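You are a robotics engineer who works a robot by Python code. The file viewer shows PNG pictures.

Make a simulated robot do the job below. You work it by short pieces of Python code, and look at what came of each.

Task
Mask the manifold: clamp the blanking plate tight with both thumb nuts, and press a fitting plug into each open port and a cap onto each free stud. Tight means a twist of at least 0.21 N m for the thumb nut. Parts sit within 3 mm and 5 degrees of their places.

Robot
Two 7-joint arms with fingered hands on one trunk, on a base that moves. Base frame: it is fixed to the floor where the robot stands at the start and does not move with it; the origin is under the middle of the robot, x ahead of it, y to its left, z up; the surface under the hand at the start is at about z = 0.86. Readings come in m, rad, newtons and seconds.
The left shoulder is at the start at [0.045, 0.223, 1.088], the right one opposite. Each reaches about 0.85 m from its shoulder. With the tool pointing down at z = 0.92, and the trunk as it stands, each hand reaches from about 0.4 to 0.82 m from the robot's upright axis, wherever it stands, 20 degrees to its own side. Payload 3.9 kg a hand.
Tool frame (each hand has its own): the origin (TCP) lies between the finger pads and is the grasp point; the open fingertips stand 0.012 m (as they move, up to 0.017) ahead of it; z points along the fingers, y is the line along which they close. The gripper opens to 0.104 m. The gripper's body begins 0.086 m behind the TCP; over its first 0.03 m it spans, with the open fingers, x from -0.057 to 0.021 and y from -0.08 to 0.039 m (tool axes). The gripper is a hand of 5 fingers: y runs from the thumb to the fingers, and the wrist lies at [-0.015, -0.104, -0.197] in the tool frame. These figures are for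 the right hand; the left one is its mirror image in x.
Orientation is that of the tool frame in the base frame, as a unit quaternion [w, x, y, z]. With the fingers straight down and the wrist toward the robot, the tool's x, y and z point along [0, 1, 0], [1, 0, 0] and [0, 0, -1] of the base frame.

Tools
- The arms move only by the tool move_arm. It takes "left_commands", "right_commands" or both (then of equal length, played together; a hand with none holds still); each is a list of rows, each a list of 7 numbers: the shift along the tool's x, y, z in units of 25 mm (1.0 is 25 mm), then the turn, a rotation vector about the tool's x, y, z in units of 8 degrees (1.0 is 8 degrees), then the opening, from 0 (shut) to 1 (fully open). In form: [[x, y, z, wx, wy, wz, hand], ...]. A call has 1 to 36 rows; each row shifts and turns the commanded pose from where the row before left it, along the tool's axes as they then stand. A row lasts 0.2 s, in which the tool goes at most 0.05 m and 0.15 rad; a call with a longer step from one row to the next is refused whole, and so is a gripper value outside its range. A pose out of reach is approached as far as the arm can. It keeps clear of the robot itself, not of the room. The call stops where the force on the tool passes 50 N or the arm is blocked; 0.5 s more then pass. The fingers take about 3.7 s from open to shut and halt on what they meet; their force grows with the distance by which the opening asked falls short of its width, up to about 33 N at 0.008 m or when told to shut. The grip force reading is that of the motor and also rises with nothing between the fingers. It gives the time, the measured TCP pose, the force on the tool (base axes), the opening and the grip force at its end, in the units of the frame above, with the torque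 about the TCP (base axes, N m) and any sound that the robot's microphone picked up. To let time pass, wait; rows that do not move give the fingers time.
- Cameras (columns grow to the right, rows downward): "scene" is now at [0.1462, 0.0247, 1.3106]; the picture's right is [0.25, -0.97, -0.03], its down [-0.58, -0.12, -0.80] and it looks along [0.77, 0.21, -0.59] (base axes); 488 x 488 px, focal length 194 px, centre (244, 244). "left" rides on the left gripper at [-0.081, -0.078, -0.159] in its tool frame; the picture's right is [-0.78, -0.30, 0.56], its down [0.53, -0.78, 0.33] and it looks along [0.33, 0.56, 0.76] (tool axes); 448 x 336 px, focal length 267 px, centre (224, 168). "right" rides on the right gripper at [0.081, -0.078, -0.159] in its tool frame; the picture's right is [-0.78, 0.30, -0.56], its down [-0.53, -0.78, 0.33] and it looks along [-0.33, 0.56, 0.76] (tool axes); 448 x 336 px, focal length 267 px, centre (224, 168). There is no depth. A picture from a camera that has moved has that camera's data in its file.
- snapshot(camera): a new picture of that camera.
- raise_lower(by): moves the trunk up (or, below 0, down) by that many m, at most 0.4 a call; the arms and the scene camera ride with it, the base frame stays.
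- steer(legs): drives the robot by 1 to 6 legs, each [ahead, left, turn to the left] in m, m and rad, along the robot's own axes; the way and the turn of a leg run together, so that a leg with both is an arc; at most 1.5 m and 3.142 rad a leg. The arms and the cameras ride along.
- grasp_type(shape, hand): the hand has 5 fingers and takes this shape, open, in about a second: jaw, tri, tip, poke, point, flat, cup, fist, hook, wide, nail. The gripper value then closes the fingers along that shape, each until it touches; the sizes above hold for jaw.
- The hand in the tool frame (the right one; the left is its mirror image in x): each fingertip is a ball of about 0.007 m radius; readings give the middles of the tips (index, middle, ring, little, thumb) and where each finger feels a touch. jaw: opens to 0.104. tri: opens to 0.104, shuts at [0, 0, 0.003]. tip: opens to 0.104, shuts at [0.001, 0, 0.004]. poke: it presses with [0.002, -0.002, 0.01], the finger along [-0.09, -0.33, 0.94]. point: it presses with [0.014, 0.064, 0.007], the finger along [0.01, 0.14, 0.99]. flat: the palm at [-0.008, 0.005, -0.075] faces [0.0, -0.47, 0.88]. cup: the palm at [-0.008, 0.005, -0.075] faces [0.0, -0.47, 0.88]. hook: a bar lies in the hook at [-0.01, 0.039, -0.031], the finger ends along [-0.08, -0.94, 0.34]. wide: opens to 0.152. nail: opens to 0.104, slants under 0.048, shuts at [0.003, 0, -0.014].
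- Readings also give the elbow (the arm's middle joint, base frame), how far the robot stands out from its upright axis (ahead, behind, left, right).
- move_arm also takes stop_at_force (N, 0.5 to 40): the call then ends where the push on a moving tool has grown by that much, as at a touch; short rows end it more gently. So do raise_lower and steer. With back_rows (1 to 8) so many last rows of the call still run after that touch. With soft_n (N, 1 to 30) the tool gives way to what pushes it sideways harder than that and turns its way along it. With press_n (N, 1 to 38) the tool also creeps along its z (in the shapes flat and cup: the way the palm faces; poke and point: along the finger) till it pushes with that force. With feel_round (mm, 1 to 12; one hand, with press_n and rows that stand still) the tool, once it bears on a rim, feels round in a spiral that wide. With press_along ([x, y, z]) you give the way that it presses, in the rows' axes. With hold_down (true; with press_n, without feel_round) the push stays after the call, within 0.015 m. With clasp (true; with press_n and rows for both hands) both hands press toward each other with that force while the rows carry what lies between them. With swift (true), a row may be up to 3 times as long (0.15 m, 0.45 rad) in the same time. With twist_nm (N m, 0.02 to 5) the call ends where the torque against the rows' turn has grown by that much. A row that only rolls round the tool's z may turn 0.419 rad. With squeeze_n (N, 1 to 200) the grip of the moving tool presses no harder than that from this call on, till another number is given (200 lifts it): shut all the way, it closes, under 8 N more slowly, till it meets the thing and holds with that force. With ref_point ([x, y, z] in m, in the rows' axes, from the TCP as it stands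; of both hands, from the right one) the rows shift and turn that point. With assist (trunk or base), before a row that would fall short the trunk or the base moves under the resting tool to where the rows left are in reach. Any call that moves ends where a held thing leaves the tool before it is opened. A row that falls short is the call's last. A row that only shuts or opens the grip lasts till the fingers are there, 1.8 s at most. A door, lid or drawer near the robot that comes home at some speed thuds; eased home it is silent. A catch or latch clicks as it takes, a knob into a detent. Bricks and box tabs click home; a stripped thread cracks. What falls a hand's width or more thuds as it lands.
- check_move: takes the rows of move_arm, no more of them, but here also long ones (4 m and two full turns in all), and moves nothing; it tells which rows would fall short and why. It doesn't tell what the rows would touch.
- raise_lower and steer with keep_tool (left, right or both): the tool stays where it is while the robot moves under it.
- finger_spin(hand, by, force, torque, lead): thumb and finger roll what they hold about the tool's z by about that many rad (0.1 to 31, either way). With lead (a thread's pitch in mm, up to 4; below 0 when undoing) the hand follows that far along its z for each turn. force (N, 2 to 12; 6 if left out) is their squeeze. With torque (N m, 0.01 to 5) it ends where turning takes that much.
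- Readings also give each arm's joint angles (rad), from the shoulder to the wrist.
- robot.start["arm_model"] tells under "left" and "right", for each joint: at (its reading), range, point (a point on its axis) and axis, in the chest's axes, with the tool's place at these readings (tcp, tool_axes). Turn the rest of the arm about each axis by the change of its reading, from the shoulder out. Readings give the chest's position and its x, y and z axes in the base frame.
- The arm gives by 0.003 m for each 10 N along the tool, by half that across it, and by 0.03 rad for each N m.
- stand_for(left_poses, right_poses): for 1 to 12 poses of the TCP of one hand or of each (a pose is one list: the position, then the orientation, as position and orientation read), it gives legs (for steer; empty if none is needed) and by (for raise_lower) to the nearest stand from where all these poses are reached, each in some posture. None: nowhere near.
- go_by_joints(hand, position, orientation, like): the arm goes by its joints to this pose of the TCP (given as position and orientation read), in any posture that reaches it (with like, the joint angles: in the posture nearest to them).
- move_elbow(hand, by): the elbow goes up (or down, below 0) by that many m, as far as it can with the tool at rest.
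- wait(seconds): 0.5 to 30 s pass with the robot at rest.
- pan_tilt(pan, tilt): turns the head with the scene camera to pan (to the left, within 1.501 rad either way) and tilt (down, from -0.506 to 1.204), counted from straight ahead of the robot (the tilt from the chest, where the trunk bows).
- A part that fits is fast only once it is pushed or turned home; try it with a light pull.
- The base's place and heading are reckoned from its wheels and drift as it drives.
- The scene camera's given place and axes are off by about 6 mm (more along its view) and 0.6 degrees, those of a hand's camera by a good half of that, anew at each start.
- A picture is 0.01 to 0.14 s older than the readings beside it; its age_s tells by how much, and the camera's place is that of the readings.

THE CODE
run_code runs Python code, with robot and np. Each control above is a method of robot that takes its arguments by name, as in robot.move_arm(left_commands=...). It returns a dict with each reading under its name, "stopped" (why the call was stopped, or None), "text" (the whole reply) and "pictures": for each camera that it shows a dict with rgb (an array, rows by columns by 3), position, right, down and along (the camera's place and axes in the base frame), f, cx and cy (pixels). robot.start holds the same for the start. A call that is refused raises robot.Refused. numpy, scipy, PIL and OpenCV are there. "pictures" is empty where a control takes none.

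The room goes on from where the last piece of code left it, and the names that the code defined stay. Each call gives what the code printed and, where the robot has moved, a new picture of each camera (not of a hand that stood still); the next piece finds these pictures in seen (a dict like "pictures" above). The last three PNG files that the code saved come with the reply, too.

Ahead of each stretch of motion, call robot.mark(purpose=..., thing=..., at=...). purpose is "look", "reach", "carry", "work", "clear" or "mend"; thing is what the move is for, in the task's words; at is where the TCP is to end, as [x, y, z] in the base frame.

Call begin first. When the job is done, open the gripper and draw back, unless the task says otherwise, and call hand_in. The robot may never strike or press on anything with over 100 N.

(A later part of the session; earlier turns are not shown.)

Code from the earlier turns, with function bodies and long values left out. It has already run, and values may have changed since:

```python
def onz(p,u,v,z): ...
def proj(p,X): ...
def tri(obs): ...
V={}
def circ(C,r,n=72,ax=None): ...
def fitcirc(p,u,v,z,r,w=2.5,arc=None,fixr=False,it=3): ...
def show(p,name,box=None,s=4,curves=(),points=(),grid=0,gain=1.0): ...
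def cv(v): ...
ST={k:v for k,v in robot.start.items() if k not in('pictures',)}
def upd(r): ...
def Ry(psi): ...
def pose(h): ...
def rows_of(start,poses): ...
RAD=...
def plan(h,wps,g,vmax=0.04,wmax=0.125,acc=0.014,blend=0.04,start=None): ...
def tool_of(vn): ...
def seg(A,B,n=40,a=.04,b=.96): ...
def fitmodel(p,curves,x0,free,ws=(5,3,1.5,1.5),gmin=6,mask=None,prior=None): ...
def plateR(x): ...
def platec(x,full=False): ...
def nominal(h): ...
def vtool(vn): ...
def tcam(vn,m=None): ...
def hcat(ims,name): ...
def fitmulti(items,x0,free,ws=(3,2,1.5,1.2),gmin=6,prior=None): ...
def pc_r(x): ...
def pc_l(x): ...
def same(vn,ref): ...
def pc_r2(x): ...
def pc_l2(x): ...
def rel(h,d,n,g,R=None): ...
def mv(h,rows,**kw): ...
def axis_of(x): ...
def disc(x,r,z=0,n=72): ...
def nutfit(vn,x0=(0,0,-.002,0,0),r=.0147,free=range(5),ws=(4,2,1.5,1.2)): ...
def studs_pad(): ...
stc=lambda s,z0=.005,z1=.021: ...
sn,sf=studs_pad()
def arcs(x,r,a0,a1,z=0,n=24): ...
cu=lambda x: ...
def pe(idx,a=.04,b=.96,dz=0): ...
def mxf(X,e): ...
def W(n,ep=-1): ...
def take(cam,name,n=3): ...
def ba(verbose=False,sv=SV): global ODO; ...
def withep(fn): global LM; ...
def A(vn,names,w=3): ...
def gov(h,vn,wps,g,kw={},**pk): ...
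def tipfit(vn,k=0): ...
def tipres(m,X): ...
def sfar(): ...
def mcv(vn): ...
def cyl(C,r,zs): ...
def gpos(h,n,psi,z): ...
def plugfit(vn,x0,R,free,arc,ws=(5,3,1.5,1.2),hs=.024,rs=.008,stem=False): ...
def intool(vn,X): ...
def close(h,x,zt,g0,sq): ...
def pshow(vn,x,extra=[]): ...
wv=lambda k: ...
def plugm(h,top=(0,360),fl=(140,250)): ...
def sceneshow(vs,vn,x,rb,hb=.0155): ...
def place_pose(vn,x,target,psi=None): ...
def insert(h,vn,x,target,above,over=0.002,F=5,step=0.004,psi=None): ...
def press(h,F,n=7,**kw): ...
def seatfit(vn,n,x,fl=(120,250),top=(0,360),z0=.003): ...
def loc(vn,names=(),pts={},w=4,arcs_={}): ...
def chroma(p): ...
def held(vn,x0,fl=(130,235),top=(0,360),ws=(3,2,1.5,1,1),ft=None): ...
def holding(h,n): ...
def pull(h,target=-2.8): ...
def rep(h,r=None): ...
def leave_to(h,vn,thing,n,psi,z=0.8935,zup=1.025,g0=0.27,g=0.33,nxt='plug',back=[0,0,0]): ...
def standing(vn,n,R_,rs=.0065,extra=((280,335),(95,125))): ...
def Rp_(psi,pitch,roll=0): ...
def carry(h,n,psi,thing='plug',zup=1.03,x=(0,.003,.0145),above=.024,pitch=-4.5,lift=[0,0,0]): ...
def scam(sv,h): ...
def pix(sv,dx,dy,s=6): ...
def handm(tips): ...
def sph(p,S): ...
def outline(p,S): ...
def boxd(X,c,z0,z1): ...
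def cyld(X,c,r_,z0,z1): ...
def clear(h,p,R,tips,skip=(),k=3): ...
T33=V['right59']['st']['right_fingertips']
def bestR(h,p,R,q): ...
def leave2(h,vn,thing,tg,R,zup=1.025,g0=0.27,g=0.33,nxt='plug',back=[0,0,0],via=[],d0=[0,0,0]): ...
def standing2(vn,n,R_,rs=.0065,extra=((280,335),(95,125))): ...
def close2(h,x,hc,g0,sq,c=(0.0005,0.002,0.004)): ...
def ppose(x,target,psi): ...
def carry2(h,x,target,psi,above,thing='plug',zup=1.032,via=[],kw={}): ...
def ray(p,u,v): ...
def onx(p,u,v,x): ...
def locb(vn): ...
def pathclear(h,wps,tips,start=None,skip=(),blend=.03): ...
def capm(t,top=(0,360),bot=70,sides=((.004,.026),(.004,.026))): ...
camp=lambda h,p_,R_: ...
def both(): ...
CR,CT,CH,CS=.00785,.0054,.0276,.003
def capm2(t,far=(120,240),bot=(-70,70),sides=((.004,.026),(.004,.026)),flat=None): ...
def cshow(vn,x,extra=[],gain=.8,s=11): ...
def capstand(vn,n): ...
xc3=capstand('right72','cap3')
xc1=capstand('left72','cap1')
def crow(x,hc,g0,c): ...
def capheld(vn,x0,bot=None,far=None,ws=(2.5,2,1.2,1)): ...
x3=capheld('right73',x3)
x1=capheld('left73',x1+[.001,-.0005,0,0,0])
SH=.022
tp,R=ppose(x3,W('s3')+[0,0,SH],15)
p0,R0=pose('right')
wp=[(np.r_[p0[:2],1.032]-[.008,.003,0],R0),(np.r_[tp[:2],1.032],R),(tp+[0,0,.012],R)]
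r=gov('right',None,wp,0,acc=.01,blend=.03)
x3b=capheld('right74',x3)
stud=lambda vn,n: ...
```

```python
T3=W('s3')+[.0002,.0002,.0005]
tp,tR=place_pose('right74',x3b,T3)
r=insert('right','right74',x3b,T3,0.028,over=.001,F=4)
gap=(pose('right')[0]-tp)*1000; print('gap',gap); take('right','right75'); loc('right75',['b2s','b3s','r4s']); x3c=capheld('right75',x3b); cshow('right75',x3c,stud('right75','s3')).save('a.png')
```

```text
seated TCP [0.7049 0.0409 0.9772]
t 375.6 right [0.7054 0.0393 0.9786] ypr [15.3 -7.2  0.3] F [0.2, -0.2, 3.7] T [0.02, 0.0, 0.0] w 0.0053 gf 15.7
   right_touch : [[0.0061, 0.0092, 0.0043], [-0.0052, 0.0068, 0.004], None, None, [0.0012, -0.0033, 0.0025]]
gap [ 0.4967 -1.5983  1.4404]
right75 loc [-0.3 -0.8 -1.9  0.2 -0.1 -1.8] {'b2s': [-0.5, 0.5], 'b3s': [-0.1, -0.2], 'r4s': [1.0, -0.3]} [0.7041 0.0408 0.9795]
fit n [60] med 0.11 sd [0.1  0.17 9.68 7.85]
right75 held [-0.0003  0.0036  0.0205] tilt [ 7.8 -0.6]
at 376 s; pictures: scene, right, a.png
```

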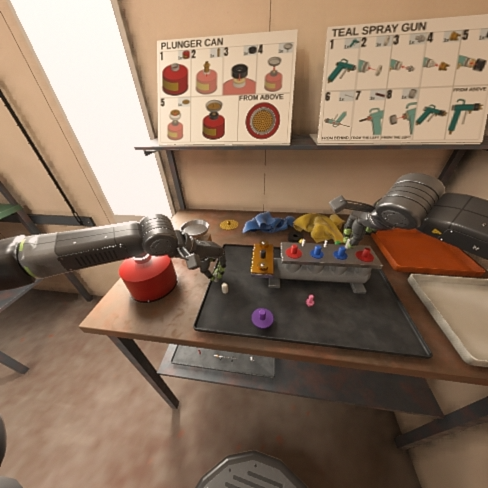

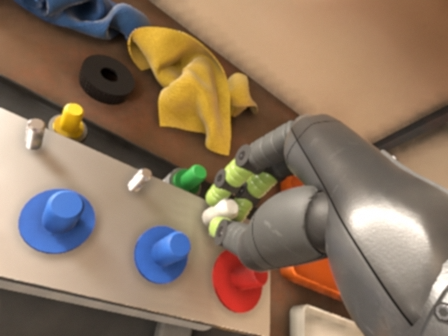

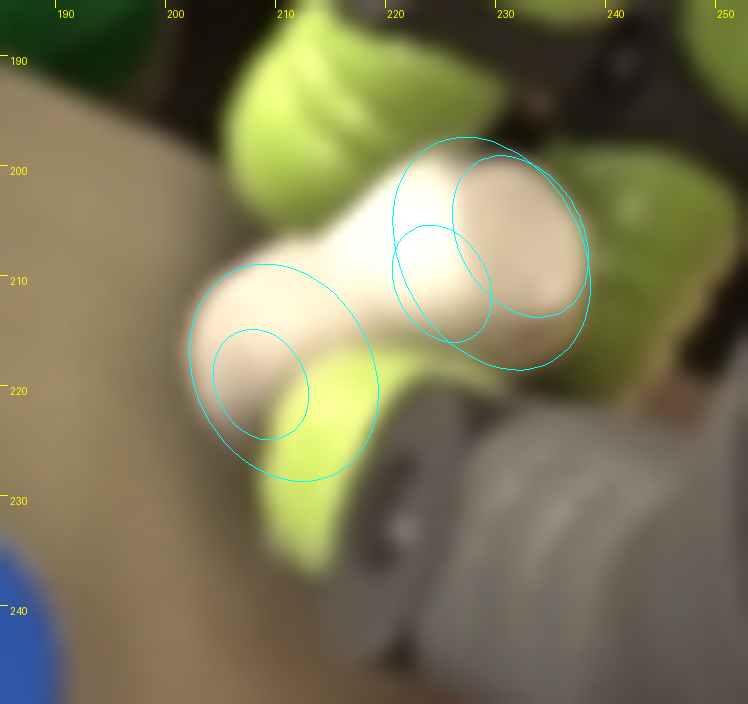

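```python
robot.mark(purpose='work',thing='cap',at=[float(k) for k in tp])
r=press('right',14,n=6)
if r.get('heard'): pull('right')
take('right','right76'); loc('right76',['b2s','b3s']); x3c=capheld('right76',x3b); cshow('right76',x3c,stud('right76','s3')).save('a.png')
s0=vtool('right76'); print((s0[0]+s0[1].apply(x3c[:3])-W('s3'))*1000)
```

```text
t 377.0 right [0.7066 0.0403 0.9745] ypr [15.3 -7.8  0.5] F [-0.1, -2.5, 13.1] T [0.0, -0.1, -0.03] w 0.0052 gf 15.2
   right_mean force : [-0.14, -1.4, 10.0]
   right_touch : [[0.0061, 0.0085, 0.0046], [-0.0061, 0.0061, 0.0034], None, None, [0.0004, -0.002, 0.0025]]
   heard : snap
t 377.9 right [0.7067 0.0403 0.9749] ypr [15.4 -7.6  0.5] F [-0.5, -2.0, 6.4] T [0.06, 0.0, 0.01] w 0.0052 gf 15.3
   right_mean force : [-1.1, -1.25, 6.88]
   right_touch : [[0.0059, 0.0094, 0.0046], [-0.0054, 0.006, 0.004], None, None, [-0.0003, -0.0034, 0.0021]]
t 378.8 right [0.7064 0.0392 0.9769] ypr [15.5 -7.1  0.3] F [0.1, -0.1, -2.5] T [-0.02, 0.05, 0.01] w 0.0046 gf 14.6
   right_mean force : [-0.15, -1.01, -1.76]
   right_touch : [[0.0064, 0.0095, 0.0046], [-0.0057, 0.007, 0.0045], None, None, [0.0007, -0.0025, 0.0036]]
pull [-0.15, -1.01, -1.76] [0.1, -0.1, -2.5] rise 2.4
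right76 loc [-1.2 -1.4 -0.5  0.2 -0.2 -0.4] {'b2s': [-0.5, 0.2], 'b3s': [0.4, -0.3]} [0.7044 0.0411 0.9775]
fit n [60] med 0.12 sd [0.12 0.16 8.27 7.25]
right76 held [-0.0002  0.0037  0.0205] tilt [8.3 0.6]
[0.5258 0.2798 0.9763]
at 379 s; pictures: scene, a.png
```

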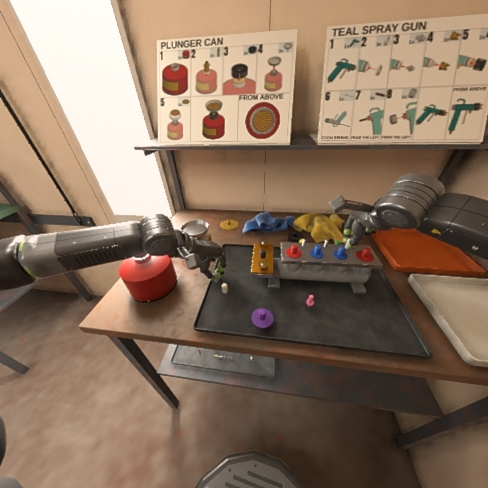

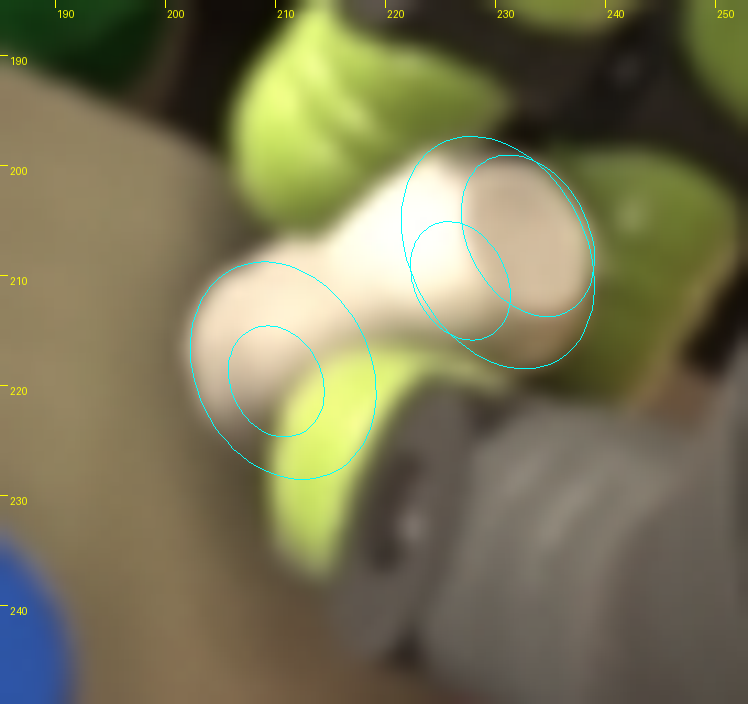

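```python
take('left','left76'); x1=capheld('left76',x1)
tp,R=ppose(x1,W('s2')+[0,0,SH],3); restR=np.array([0.62,-0.16,1.06])
def both():
    p0,R0=pose('right'); PR=plan('right',[(np.r_[p0[:2],1.04],R0),(restR,Ry(20))],.45,acc=.007,vmax=.028,blend=.03)
    p0,R0=pose('left'); PL=plan('left',[(np.r_[p0[:2],1.034],R0),(np.r_[tp[:2],1.034],R),(tp+[0,0,.012],R)],0,acc=.01,blend=.045)
    n=max(len(PR),len(PL)); PR+=[PR[-1]]*(n-len(PR)); PL+=[PL[-1]]*(n-len(PL))
    print([round(float(np.linalg.norm(camp('right',*a[:2])-camp('left',*b[:2]))),3) for a,b in zip(PR,PL)])
    return dict(left_commands=rows_of(pose('left'),PL),right_commands=rows_of(pose('right'),PR))
t_=robot.check_move(**both())['text']; assert 'every row is in reach' in t_,t_
robot.mark(purpose='clear',thing='cap',at=[float(k) for k in restR])
r=mv('right',[[0,0,0,0,0,0,.22]]); assert not any(k is not None for k in (r.get('right_touch') or []))
robot.mark(purpose='carry',thing='cap',at=[float(tp[0]),float(tp[1]),float(tp[2]-SH)])
r=upd(robot.move_arm(**both())); rep('right',r); rep('left',r)
take('right','right77'); take('left','left77'); x1b=capheld('left77',x1); cshow('left77',x1b,stud('left77','s2')).save('a.png')
```

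```text
fit n [60] med 0.11 sd [0.11 0.15 8.4  7.1 ]
left76 held [-0.0002 -0.0012  0.0225] tilt [ 5.6 -2.5]
[0.304, 0.303, 0.301, 0.304, 0.305, 0.279, 0.252, 0.227, 0.206, 0.19, 0.173, 0.156, 0.146, 0.144, 0.148]
t 380.4 right [0.7072 0.042  0.9771] ypr [15.4 -7.2  0.3] F [-0.1, 0.7, -0.6] T [0.01, -0.02, -0.01] w 0.0242 gf 0.0
   right_mean force : [0.17, -0.67, -0.68]
[0.302, 0.301, 0.299, 0.303, 0.304, 0.278, 0.251, 0.226, 0.205, 0.189, 0.172, 0.156, 0.146, 0.144, 0.148]
t 384.5 right [ 0.6162 -0.1617  1.0608] ypr [19.7 -0.2  0.1] F [-0.1, -0.7, -0.5] T [0.01, 0.03, -0.01] w 0.0456 gf 0.0
t 384.5 left [0.6846 0.0978 1.0126] ypr [ 2.5 -5.2  2.7] F [0.1, 0.8, -0.1] T [0.02, -0.01, -0.01] w 0.0044 gf 15.1
   left_touch : [[-0.0053, 0.0048, 0.0042], [0.0054, 0.005, 0.005], None, None, [-0.0014, -0.0071, 0.0033]]
fit n [59] med 0.17 sd [0.11 0.18 9.79 7.71]
left77 held [-0.0003 -0.0014  0.0225] tilt [ 5.5 -3.2]
at 384 s; pictures: scene, right, left, a.png
```

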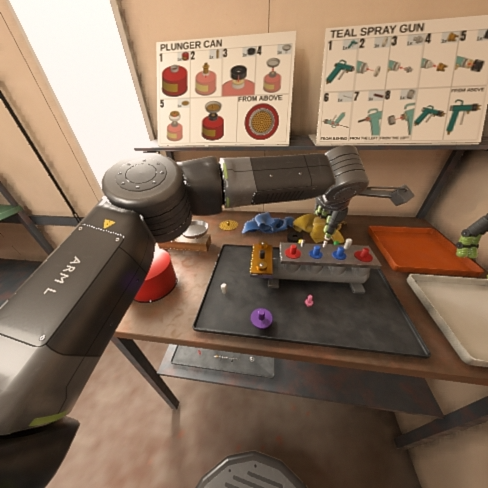

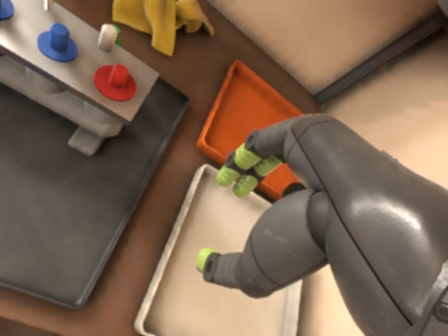

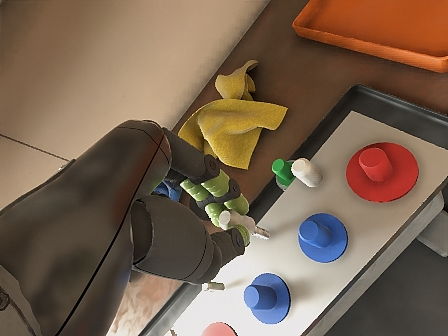

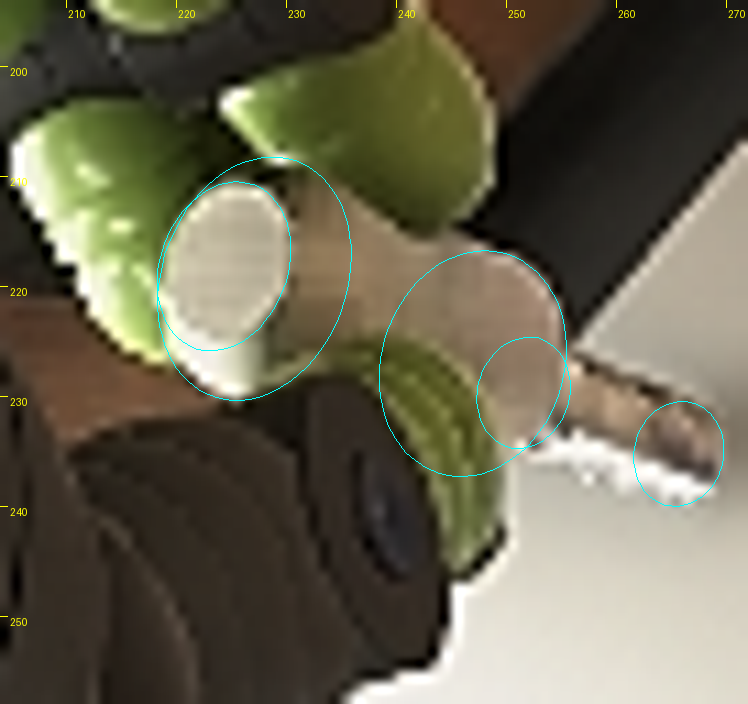

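```python
loc('left77',['b2s','b3s','r4s']); p=cv('left77')
show(p,'a.png',(170,100,448,336),4.5,[proj(p,circ(W(n),RAD[n])) for n in ['b2s','b3s','r4s','r1s']]+[proj(p,circ(W(n)+[0,0,z],.004)) for z in (0,SH) for n in ['s1','s2']]+[proj(p,circ(W('s3')+[0,0,z],r_)) for z,r_ in ((0,CR),(CH,CT))]+[proj(p,np.array([W('tc%d'%i) for i in (1,2,3,4)]))])
cshow('left77',x1b,stud('left77','s2')).save('b.png'); s0=vtool('left77'); print((s0[0]+s0[1].apply(x1b[:3])-W('s2'))*1000)
```

```text
left77 loc [-1.8 -0.3 -1.6  0.   0.   0.7] {'b2s': [-0.3, 0.1], 'b3s': [-0.2, -0.0], 'r4s': [0.6, -0.1]} [0.6837 0.0975 1.0131]
[-1.1232 -1.0886 33.854 ]
at 384 s; pictures: a.png, b.png
```

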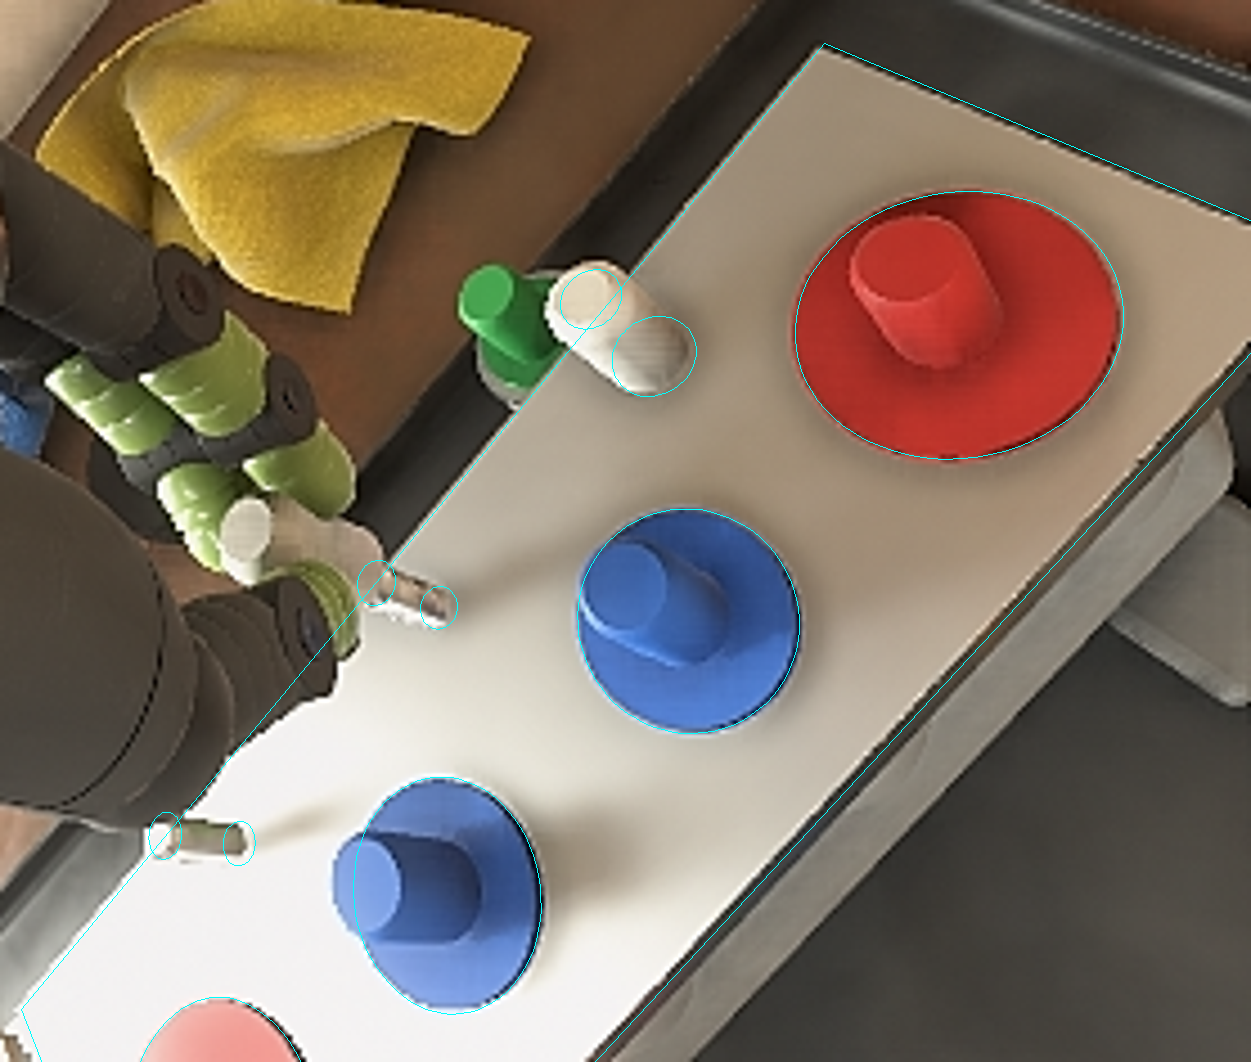

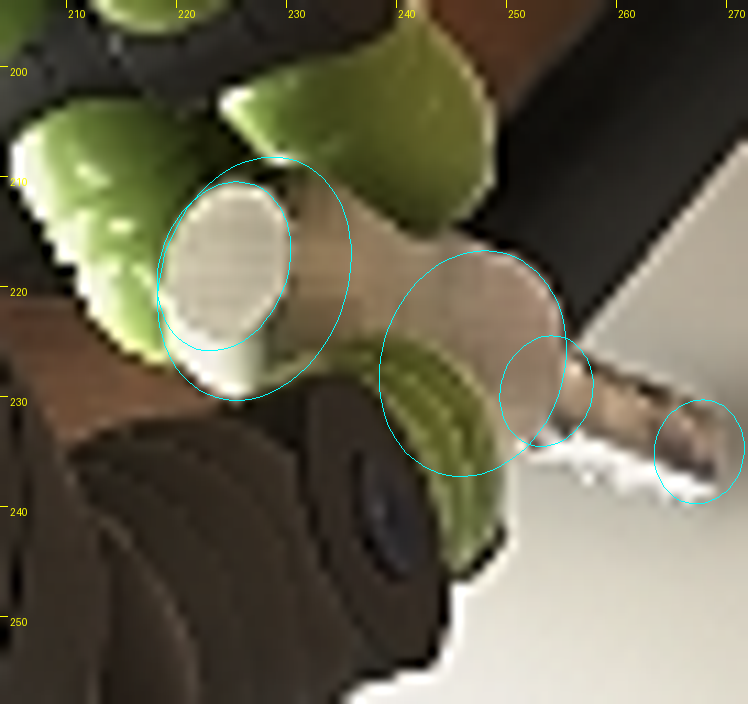

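```python
T2=onz(p,*(proj(p,W('s2'))+[-.9,0]),W('s2')[2])+[0,0,.0005]; print(T2-W('s2'))
tp,tR=place_pose('left77',x1b,T2)
r=insert('left','left77',x1b,T2,0.028,over=.001,F=4)
gap=(pose('left')[0]-tp)*1000; print('gap',gap); assert gap[2]<6
robot.mark(purpose='work',thing='cap',at=[float(k) for k in tp])
sn=r.get('heard'); r=press('left',14,n=6)
if sn or r.get('heard'): pull('left')
take('left','left78'); loc('left78',['b2s','b3s','r4s']); x1c=capheld('left78',x1b); cshow('left78',x1c,stud('left78','s2')).save('a.png')
s0=vtool('left78'); print((s0[0]+s0[1].apply(x1c[:3])-W('s2'))*1000)
```

```text
[0.0004 0.0008 0.0005]
seated TCP [0.6851 0.0992 0.9797]
t 386.3 left [0.6843 0.0977 1.    ] ypr [ 2.5 -5.7  2.9] F [-0.9, -0.3, 0.4] T [0.0, 0.02, -0.01] w 0.0046 gf 14.5
  STOPPED stopped in row 7 (left hand): the force on the tool changed by as much as was asked; the commanded pose now lies on the row's line, as far along as the tool got
   left_touch : [[-0.0072, 0.0039, 0.0032], [0.0058, 0.0051, 0.0034], None, None, [-0.0011, -0.0057, 0.0029]]
gap [-0.8406 -1.4994 20.3022]
Traceback (most recent call last):
  File "code137", line 4, in <module>
    gap=(pose('left')[0]-tp)*1000; print('gap',gap); assert gap[2]<6
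                                                            ^^^^^^^^
AssertionError
at 386 s; pictures: scene, left
```

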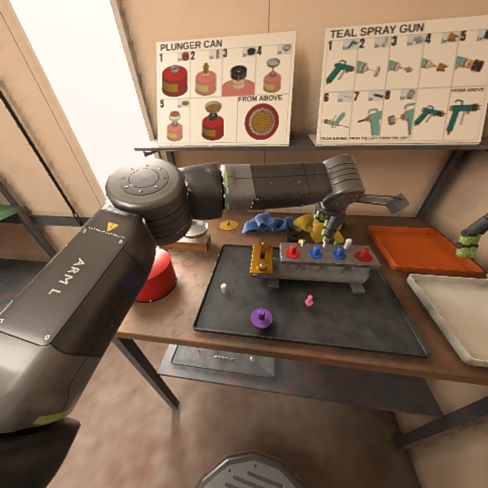

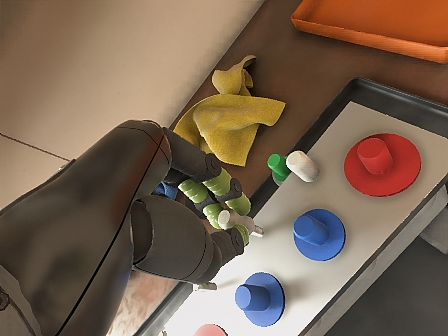

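```python
take('left','left78'); take('right','right78'); take('scene','scene78',6); loc('left78',['b2s','b3s','r4s']); x1c=capheld('left78',x1b); cshow('left78',x1c,stud('left78','s2')).save('a.png')
s0=vtool('left78'); E=s0[0]+s0[1].apply(x1c[:3]); print((E-W('s2'))*1000)
ps=cv('scene78'); c=proj(ps,E); show(ps,'b.png',(int(c[0])-30,int(c[1])-22,int(c[0])+30,int(c[1])+18),16,[proj(ps,circ(E,CR))]+[proj(ps,circ(W(n)+[0,0,z],.004)) for z in (0,SH) for n in ['s1','s2']])
```

```text
left78 loc [-1.4  0.4 -2.5 -0.1  0.   0.6] {'b2s': [-0.2, 0.2], 'b3s': [-0.2, 0.0], 'r4s': [0.5, -0.2]} [0.685  0.0992 0.9999]
fit n [59] med 0.2 sd [ 0.13  0.24 11.05  6.46]
left78 held [ 0.0002 -0.0008  0.0225] tilt [ 5.8 -2.6]
[ 0.7527  1.2455 20.7527]
at 386 s; pictures: a.png, b.png
```

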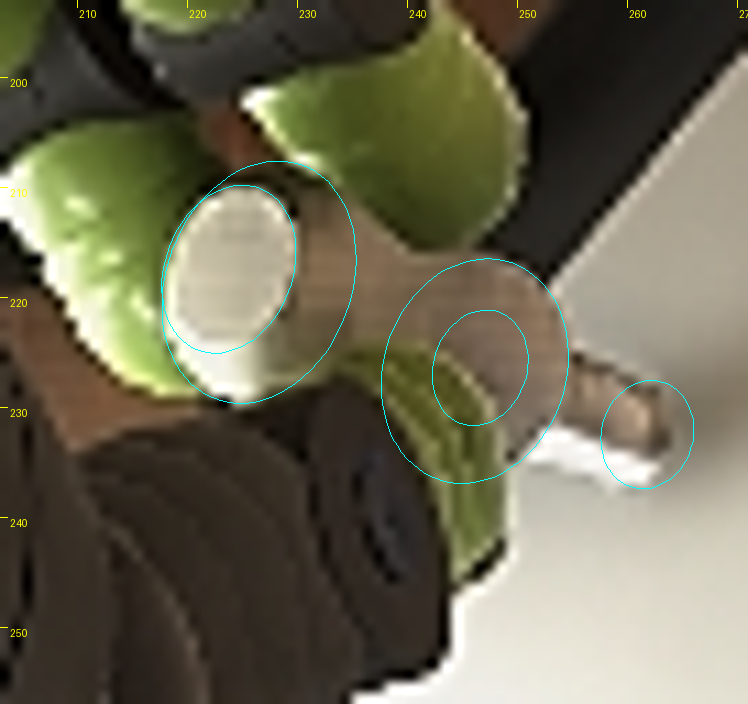

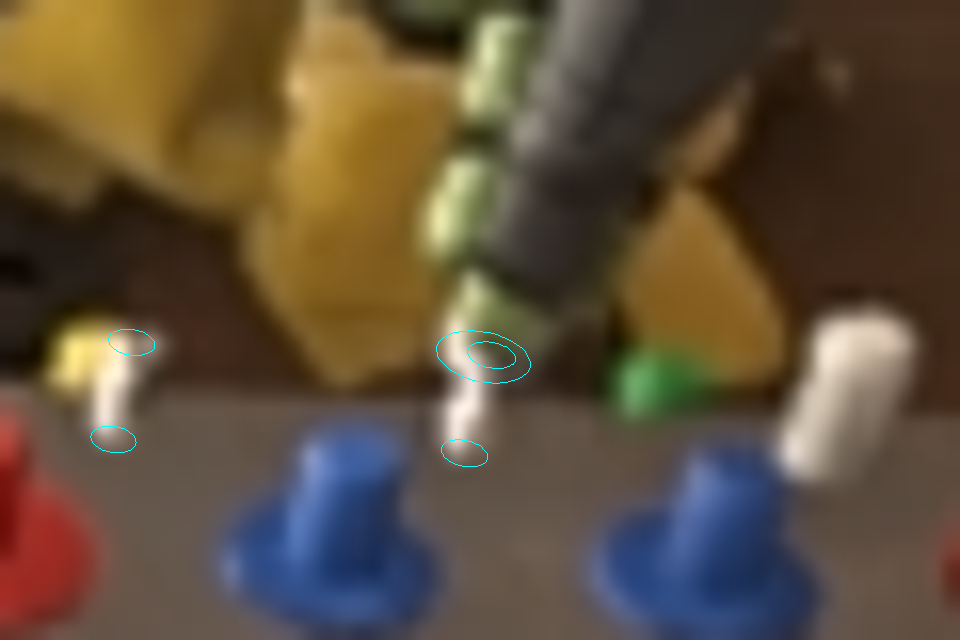

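```python
views=['right60','right61','right74','right75','right76','left77','left78']
tops={}
for n in ['port2','port3','port4']:
    obs=[]
    for vn in views:
        if n=='port4' and vn in('right60','right61','right75','right76'): continue
        p=cv(vn); X=W(n)+[0,0,.0268]; f=fitcirc(p,*proj(p,X),X[2],.0066,w=3); obs.append((p,*f['uv'])); tops[vn,n]=f['uv']
        print(n,vn,np.round((f['C']-X)*1000,1)[:2],round(f['r']*1000,1),round(f['rms'],2))
    print(n,tri(obs)[0]-W(n))
for vn in ['left77','left78']:
    s0=vtool(vn); a=s0[1].inv().apply([0,0,-1.]); X=W('s3'); t=tcam(vn)
    tox=lambda y:np.r_[intool(vn,X+[y[0],y[1],y[2]]),-a[1],a[0]]
    y=fitmulti([(t,lambda y:capm2(t,flat=(0,360))(tox(y)))],[0.,0.,.0005],range(2),ws=(2,1.2,1),gmin=3); print(vn,'cap on s3',y*1000)
p=cv('left78'); ims=[]
for n in ['s1','s2','s3']:
    c=proj(p,W(n)+[0,0,.011]); ims.append(show(p,None,(int(c[0])-22,int(c[1])-22,int(c[0])+22,int(c[1])+22),11,[proj(p,circ(W(n)+[0,0,z],r_)) for z,r_ in (((0,.004),(SH,.004)) if n!='s3' else ((0,CR),(CH,CT)))],grid=10,gain=.6))
hcat(ims,'a.png')
```

```text
port2 right60 [0.9 0.2] 6.5 0.07
port2 right61 [0.8 0.4] 6.6 0.1
port2 right74 [0.4 0.9] 7.2 0.17
port2 right75 [0.7 0.1] 6.5 0.05
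port2 right76 [0.7 0.7] 7.1 0.16
port2 left77 [0.3 0.6] 6.5 0.13
port2 left78 [0.3 0.7] 6.6 0.09
port2 [0.0005 0.0004 0.0272]
port3 right60 [0.3 0.3] 6.4 0.1
port3 right61 [0.5 0.2] 6.5 0.11
port3 right74 [0.1 0.6] 7.4 0.12
port3 right75 [ 0.7 -0.6] 6.5 0.06
port3 right76 [ 0.4 -0.3] 6.5 0.06
port3 left77 [0.4 0.2] 6.6 0.07
port3 left78 [0.5 0.1] 6.5 0.07
port3 [0.0001 0.0001 0.0275]
port4 right74 [ 0.4 -0.3] 6.3 0.19
port4 left77 [1.  0.1] 6.9 0.2
port4 left78 [ 1.1 -0. ] 6.9 0.16
port4 [0.0004 0.0001 0.0277]
fit n [118] med 0.2 sd [0.1  0.07]
left77 cap on s3 [1.251  1.0699 0.5   ]
fit n [118] med 0.15 sd [0.08 0.06]
left78 cap on s3 [1.2413 0.9899 0.5   ]
at 386 s; pictures: a.png
```

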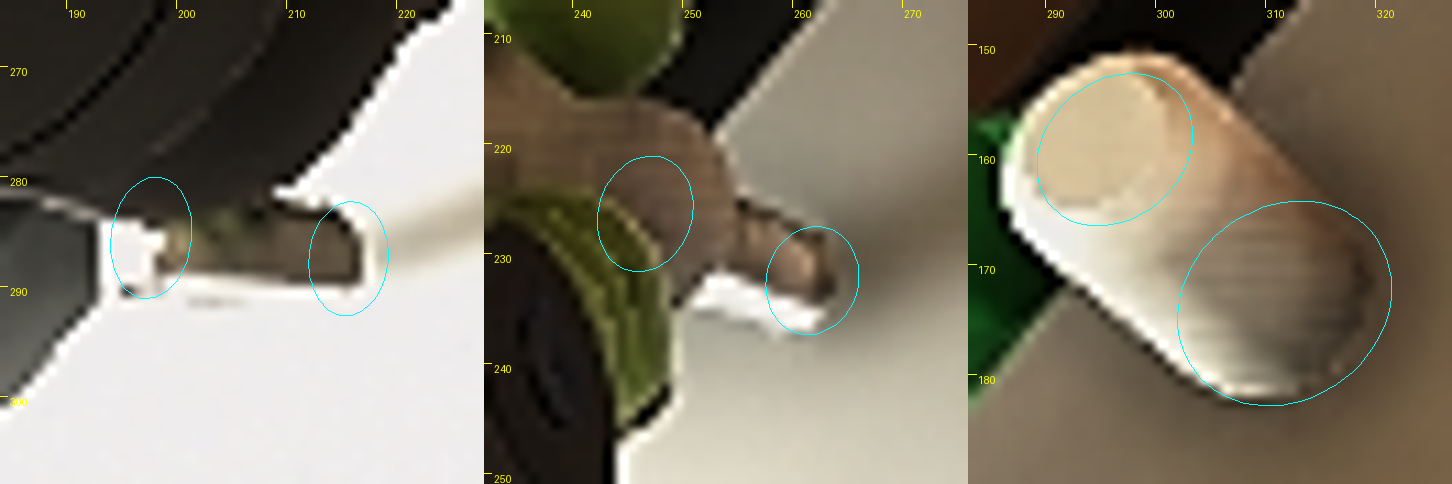

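```python
r=mv('left',rel('left',[.0006,0,-.002],1,0)+rel('left',[0,0,-.018],5,0),stop_at_force=6)
gap=(pose('left')[0]-tp)*1000; print('gap',gap); assert gap[2]<6
robot.mark(purpose='work',thing='cap',at=[float(k) for k in tp])
sn=r.get('heard'); r=press('left',14,n=6)
if sn or r.get('heard'): pull('left')
take('left','left79'); loc('left79',['b2s','b3s','r4s']); x1c=capheld('left79',x1c); cshow('left79',x1c,stud('left79','s2')).save('a.png')
s0=vtool('left79'); print((s0[0]+s0[1].apply(x1c[:3])-W('s2'))*1000)
```

```text
t 387.9 left [0.6855 0.0986 0.9801] ypr [ 2.5 -5.7  2.9] F [-0.4, 0.6, 1.9] T [-0.01, 0.01, 0.03] w 0.0043 gf 14.5
   left_touch : [[-0.0073, 0.0031, 0.0038], [0.0063, 0.0045, 0.0033], None, None, [-0.0004, -0.0057, 0.0034]]
gap [ 0.3594 -0.5994  0.4022]
t 389.2 left [0.686  0.0994 0.9777] ypr [ 2.5 -5.9  3. ] F [-2.4, 1.4, 13.6] T [-0.01, 0.0, -0.02] w 0.0048 gf 15.5
   left_mean force : [-2.13, 1.19, 9.61]
   left_touch : [[-0.0069, 0.0034, 0.0042], [0.0074, 0.004, 0.0027], None, None, [0.0, -0.0076, 0.0031]]
   heard : snap
t 390.1 left [0.6853 0.0985 0.9781] ypr [ 2.5 -5.7  2.8] F [-2.5, -0.2, 5.7] T [-0.02, 0.04, 0.02] w 0.0048 gf 14.7
   left_mean force : [-2.45, 1.05, 6.42]
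   left_touch : [[-0.0061, 0.0027, 0.0042], [0.0071, 0.0039, 0.0029], None, None, [-0.0002, -0.0069, 0.0024]]
t 391.0 left [0.6845 0.0974 0.9787] ypr [ 2.5 -5.6  3. ] F [1.2, -1.2, -2.0] T [-0.02, 0.04, -0.01] w 0.0043 gf 15.1
   left_mean force : [0.32, -0.88, -1.44]
   left_touch : [[-0.0064, 0.0036, 0.0038], [0.0056, 0.004, 0.003], None, None, [-0.0003, -0.0055, 0.0033]]
pull [0.32, -0.88, -1.44] [1.2, -1.2, -2.0] rise 1.0
left79 loc [-0.3 -0.3 -1.2  0.   0.1  0.3] {'b2s': [-0.1, 0.2], 'b3s': [-0.4, -0.0], 'r4s': [0.5, -0.1]} [0.6848 0.0989 0.9807]
fit n [60] med 0.12 sd [0.13 0.16 8.21 6.83]
left79 held [ 0.0004 -0.0011  0.0225] tilt [ 6.  -3.8]
[0.2585 1.0934 1.5859]
at 391 s; pictures: scene, left, a.png
```

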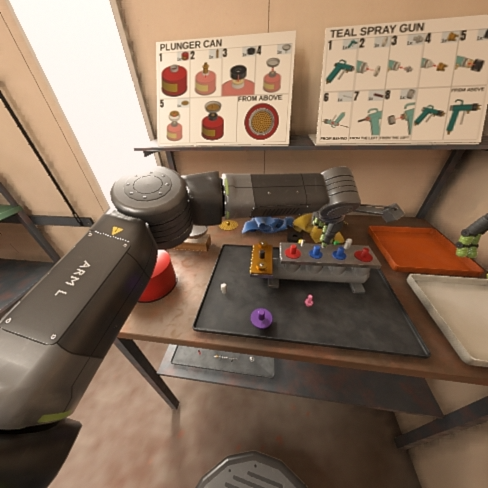

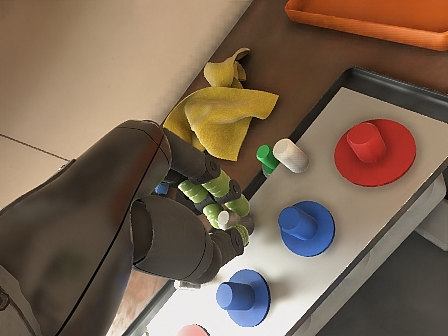

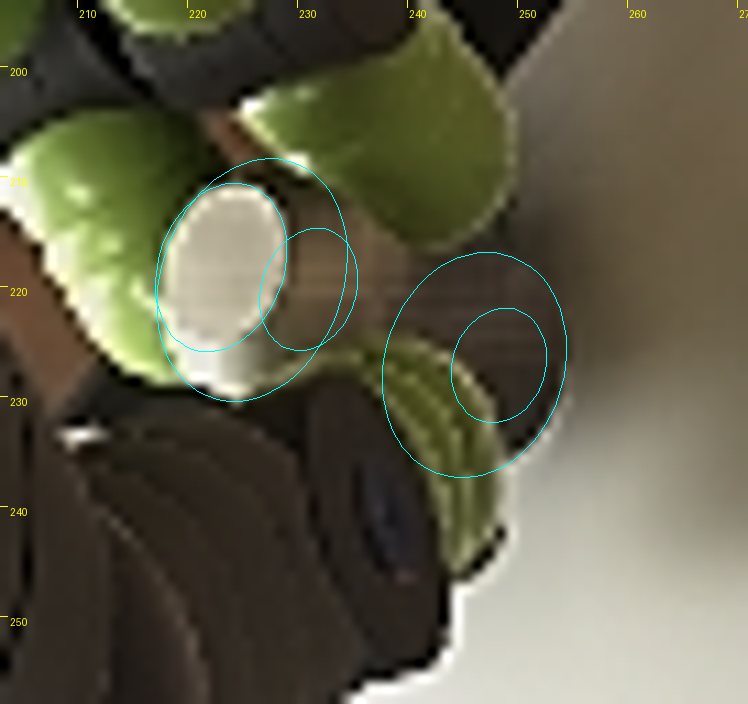

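```python
R=Rp_(5,-4,1); tg=np.r_[W('cap2')[:2]+[.001,0],.8825]-R.apply([-.0005,.001,.004]); print(clear('left',tg,R,T33,skip=['cap1','cap2']))
r=leave2('left','left79','cap',tg,R,zup=1.02,g0=.22,g=.3,nxt='cap')
take('left','left80'); xc2=capstand('left80','cap2'); cshow('left80',xc2).save('a.png')
```

```text
[(45.7, 'pad', 'i2'), (60.7, 'nutn', 'i3'), (77.1, 'knob', 'i2')]
t 392.6 left [0.6851 0.1    0.9812] ypr [ 2.5 -5.7  2.9] F [0.5, -0.7, 0.5] T [-0.03, 0.0, 0.0] w 0.023 gf 0.0
   left_mean force : [0.15, -0.51, -0.83]
t 396.3 left [0.474  0.3159 0.8872] ypr [ 5.1 -4.   1.3] F [0.4, -0.6, 0.6] T [-0.02, -0.02, 0.03] w 0.0312 gf 0.1
fit n [88] med 0.2 sd [0.09 0.08]
left80 off map [ 0.0009 -0.0003] seen [-0.0011 -0.      0.0231  0.0714 -0.0196]
at 396 s; pictures: scene, left, a.png
```

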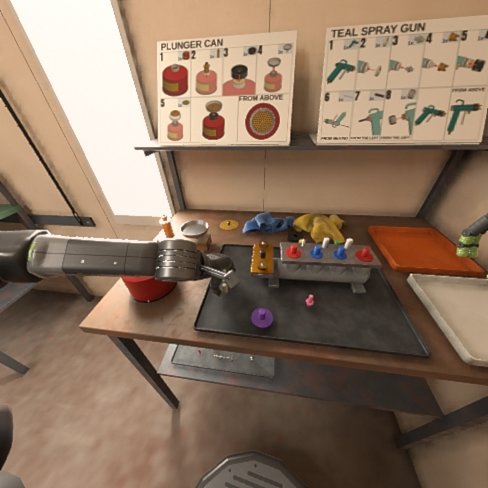

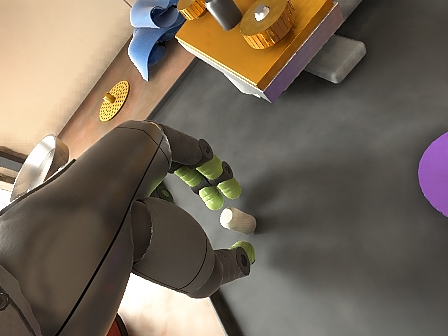

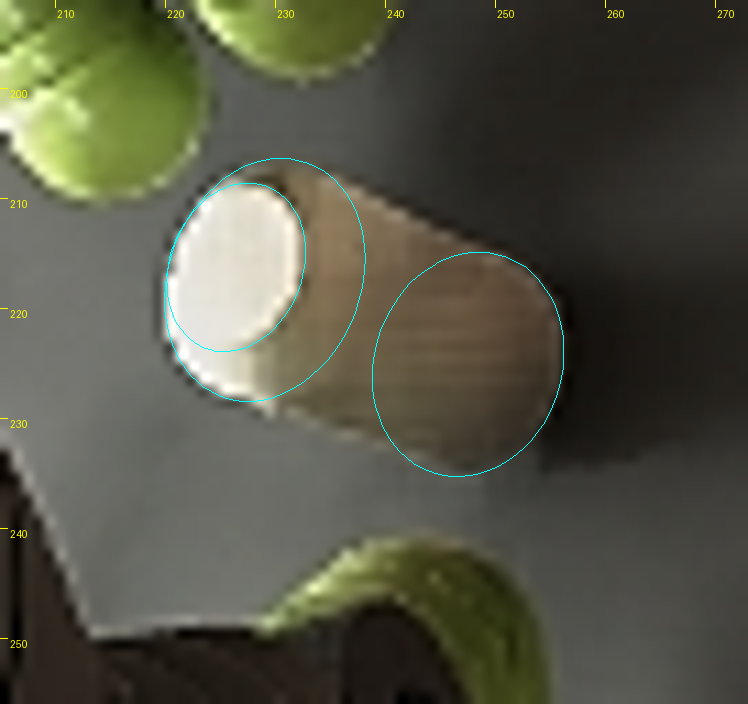

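```python
r=mv('left',crow(xc2,.018,.25,(-.0005,.001,.004)),squeeze_n=15); holding('left',3)
x2=np.r_[-.0002,-.0011,.022,.097,-.045]
tp,R=ppose(x2,W('s1')+[.001,.001,SH],8); p0,R0=pose('left')
robot.mark(purpose='carry',thing='cap',at=[float(tp[0]),float(tp[1]),float(tp[2]-SH)])
r=gov('left',None,[(np.r_[p0[:2],1.034],R0),(np.r_[tp[:2],1.034],R),(tp+[0,0,.010],R)],0,acc=.01,blend=.045)
take('left','left81'); loc('left81',['b2s','b3s']); x2b=capheld('left81',x2); cshow('left81',x2b,stud('left81','s1')).save('a.png')
vn='left81'; s0=vtool(vn); print((s0[0]+s0[1].apply(x2b[:3])-W('s1'))*1000)
def capon(vn,n):
    s0=vtool(vn); a=s0[1].inv().apply([0,0,-1.]); X=W(n); t=tcam(vn)
    tox=lambda y:np.r_[intool(vn,X+[y[0],y[1],y[2]]),-a[1],a[0]]
    y=fitmulti([(t,lambda y:capm2(t,flat=(0,360))(tox(y)))],[.0005,.0005,.0005],range(2),ws=(3,2,1.2,1),gmin=3); print(vn,'cap on',n,y*1000); return y,tox(y)
y2,xx=capon('left81','s2'); y3,_=capon('left81','s3'); cshow('left81',xx).save('b.png')
```

```text
t 398.2 left [0.4743 0.3171 0.8862] ypr [ 5.1 -4.   1.3] F [-0.7, 0.0, -0.3] T [0.01, 0.0, -0.02] w 0.0067 gf 10.2
   left_touch : [[-0.0059, 0.0064, 0.0035], [0.0049, 0.005, 0.0028], None, None, [-0.0002, -0.0057, 0.003]]
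t 401.3 left [0.6623 0.1552 1.0118] ypr [ 7.5 -5.5  2.7] F [-0.4, 0.6, 0.2] T [-0.04, -0.01, -0.01] w 0.005 gf 10.5
   left_touch : [[-0.0057, 0.0056, 0.0041], [0.0058, 0.0042, 0.0031], None, None, [0.0002, -0.0056, 0.003]]
left81 loc [-1.5  1.1 -0.1 -0.1 -0.1  0. ] {'b2s': [-0.0, 0.2], 'b3s': [-0.0, -0.1]} [0.6621 0.1556 1.0115]
fit n [59] med 0.14 sd [0.11 0.19 9.21 6.04]
left81 held [ 0.0005 -0.0003  0.022 ] tilt [4.3 0.3]
[ 2.7278  0.9172 32.9461]
fit n [118] med 0.22 sd [0.09 0.06]
left81 cap on s2 [0.716  0.8651 0.5   ]
fit n [111] med 0.21 sd [0.08 0.08]
left81 cap on s3 [1.0748 0.7751 0.5   ]
at 401 s; pictures: scene, left, a.png, b.png
```

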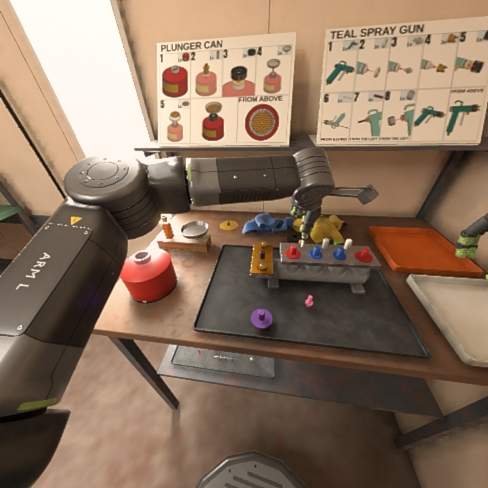

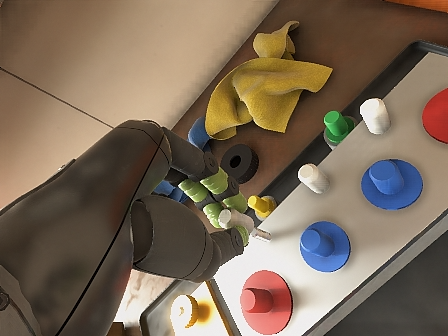

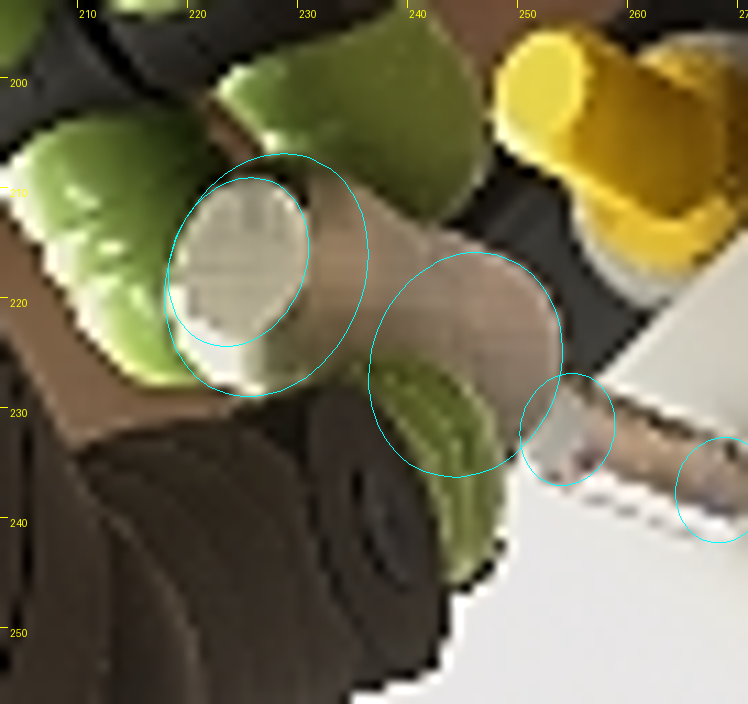

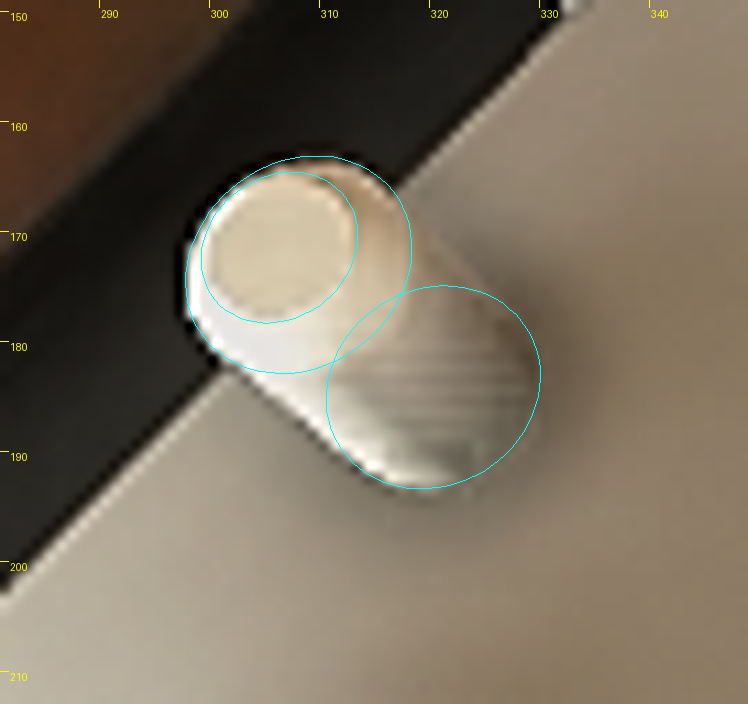

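```python
T1=W('s1')+[.0004,.0009,.0005]
tp,tR=place_pose('left81',x2b,T1)
r=insert('left','left81',x2b,T1,0.028,over=.001,F=6)
gap=(pose('left')[0]-tp)*1000; print('gap',gap); assert gap[2]<6
robot.mark(purpose='work',thing='cap',at=[float(k) for k in tp])
sn=r.get('heard'); r=press('left',13,n=6)
if sn or r.get('heard'): pull('left',-3.3)
take('left','left82'); loc('left82',['b2s','b3s']); x2c=capheld('left82',x2b); cshow('left82',x2c,stud('left82','s1')).save('a.png')
s0=vtool('left82'); print((s0[0]+s0[1].apply(x2c[:3])-W('s1'))*1000)
```

```text
seated TCP [0.6601 0.1567 0.9792]
t 403.8 left [0.6596 0.1553 0.9786] ypr [ 8.4 -4.4 -0.6] F [0.0, 1.8, 3.3] T [-0.01, 0.02, -0.02] w 0.0059 gf 14.9
   left_touch : [[-0.0059, 0.0061, 0.0045], [0.005, 0.0055, 0.0049], None, None, [0.0011, -0.0055, 0.0028]]
gap [-0.4636 -1.4284 -0.5505]
t 405.2 left [0.6602 0.1577 0.9777] ypr [ 8.5 -4.8 -0.6] F [0.1, 2.2, 12.5] T [0.05, -0.01, -0.01] w 0.0058 gf 15.0
   left_mean force : [0.91, 2.52, 9.5]
   left_touch : [[-0.0053, 0.0059, 0.0027], [0.0047, 0.0054, 0.0052], None, None, [0.0008, -0.006, 0.0035]]
   heard : snap
t 406.1 left [0.6595 0.1562 0.9782] ypr [ 8.5 -4.4 -0.6] F [0.8, 2.4, 4.7] T [0.07, -0.04, 0.02] w 0.006 gf 14.7
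   left_mean force : [1.18, 2.27, 5.67]
   left_touch : [[-0.0063, 0.0057, 0.0033], [0.005, 0.005, 0.0049], None, None, [0.0, -0.0057, 0.0024]]
t 407.0 left [0.6597 0.1577 0.979 ] ypr [ 8.4 -4.2 -0.5] F [3.3, 2.8, -0.6] T [0.04, -0.01, -0.03] w 0.0061 gf 14.9
   left_mean force : [2.22, 1.92, 0.2]
   left_touch : [[-0.0069, 0.0055, 0.003], [0.0053, 0.0051, 0.005], None, None, [0.0001, -0.0052, 0.0023]]
pull [2.22, 1.92, 0.2] [3.3, 2.8, -0.6] rise 1.3
left82 loc [-1.4  0.5 -0.2 -0.1 -0.1 -0.1] {'b2s': [-0.1, 0.3], 'b3s': [0.0, -0.2]} [0.6596 0.1574 0.9781]
fit n [59] med 0.2 sd [0.17 0.19 8.77 8.25]
left82 held [0.0002 0.0007 0.022 ] tilt [ 5.  -0.5]
[ 1.0285  1.2861 -0.5052]
at 407 s; pictures: scene, left, a.png
```

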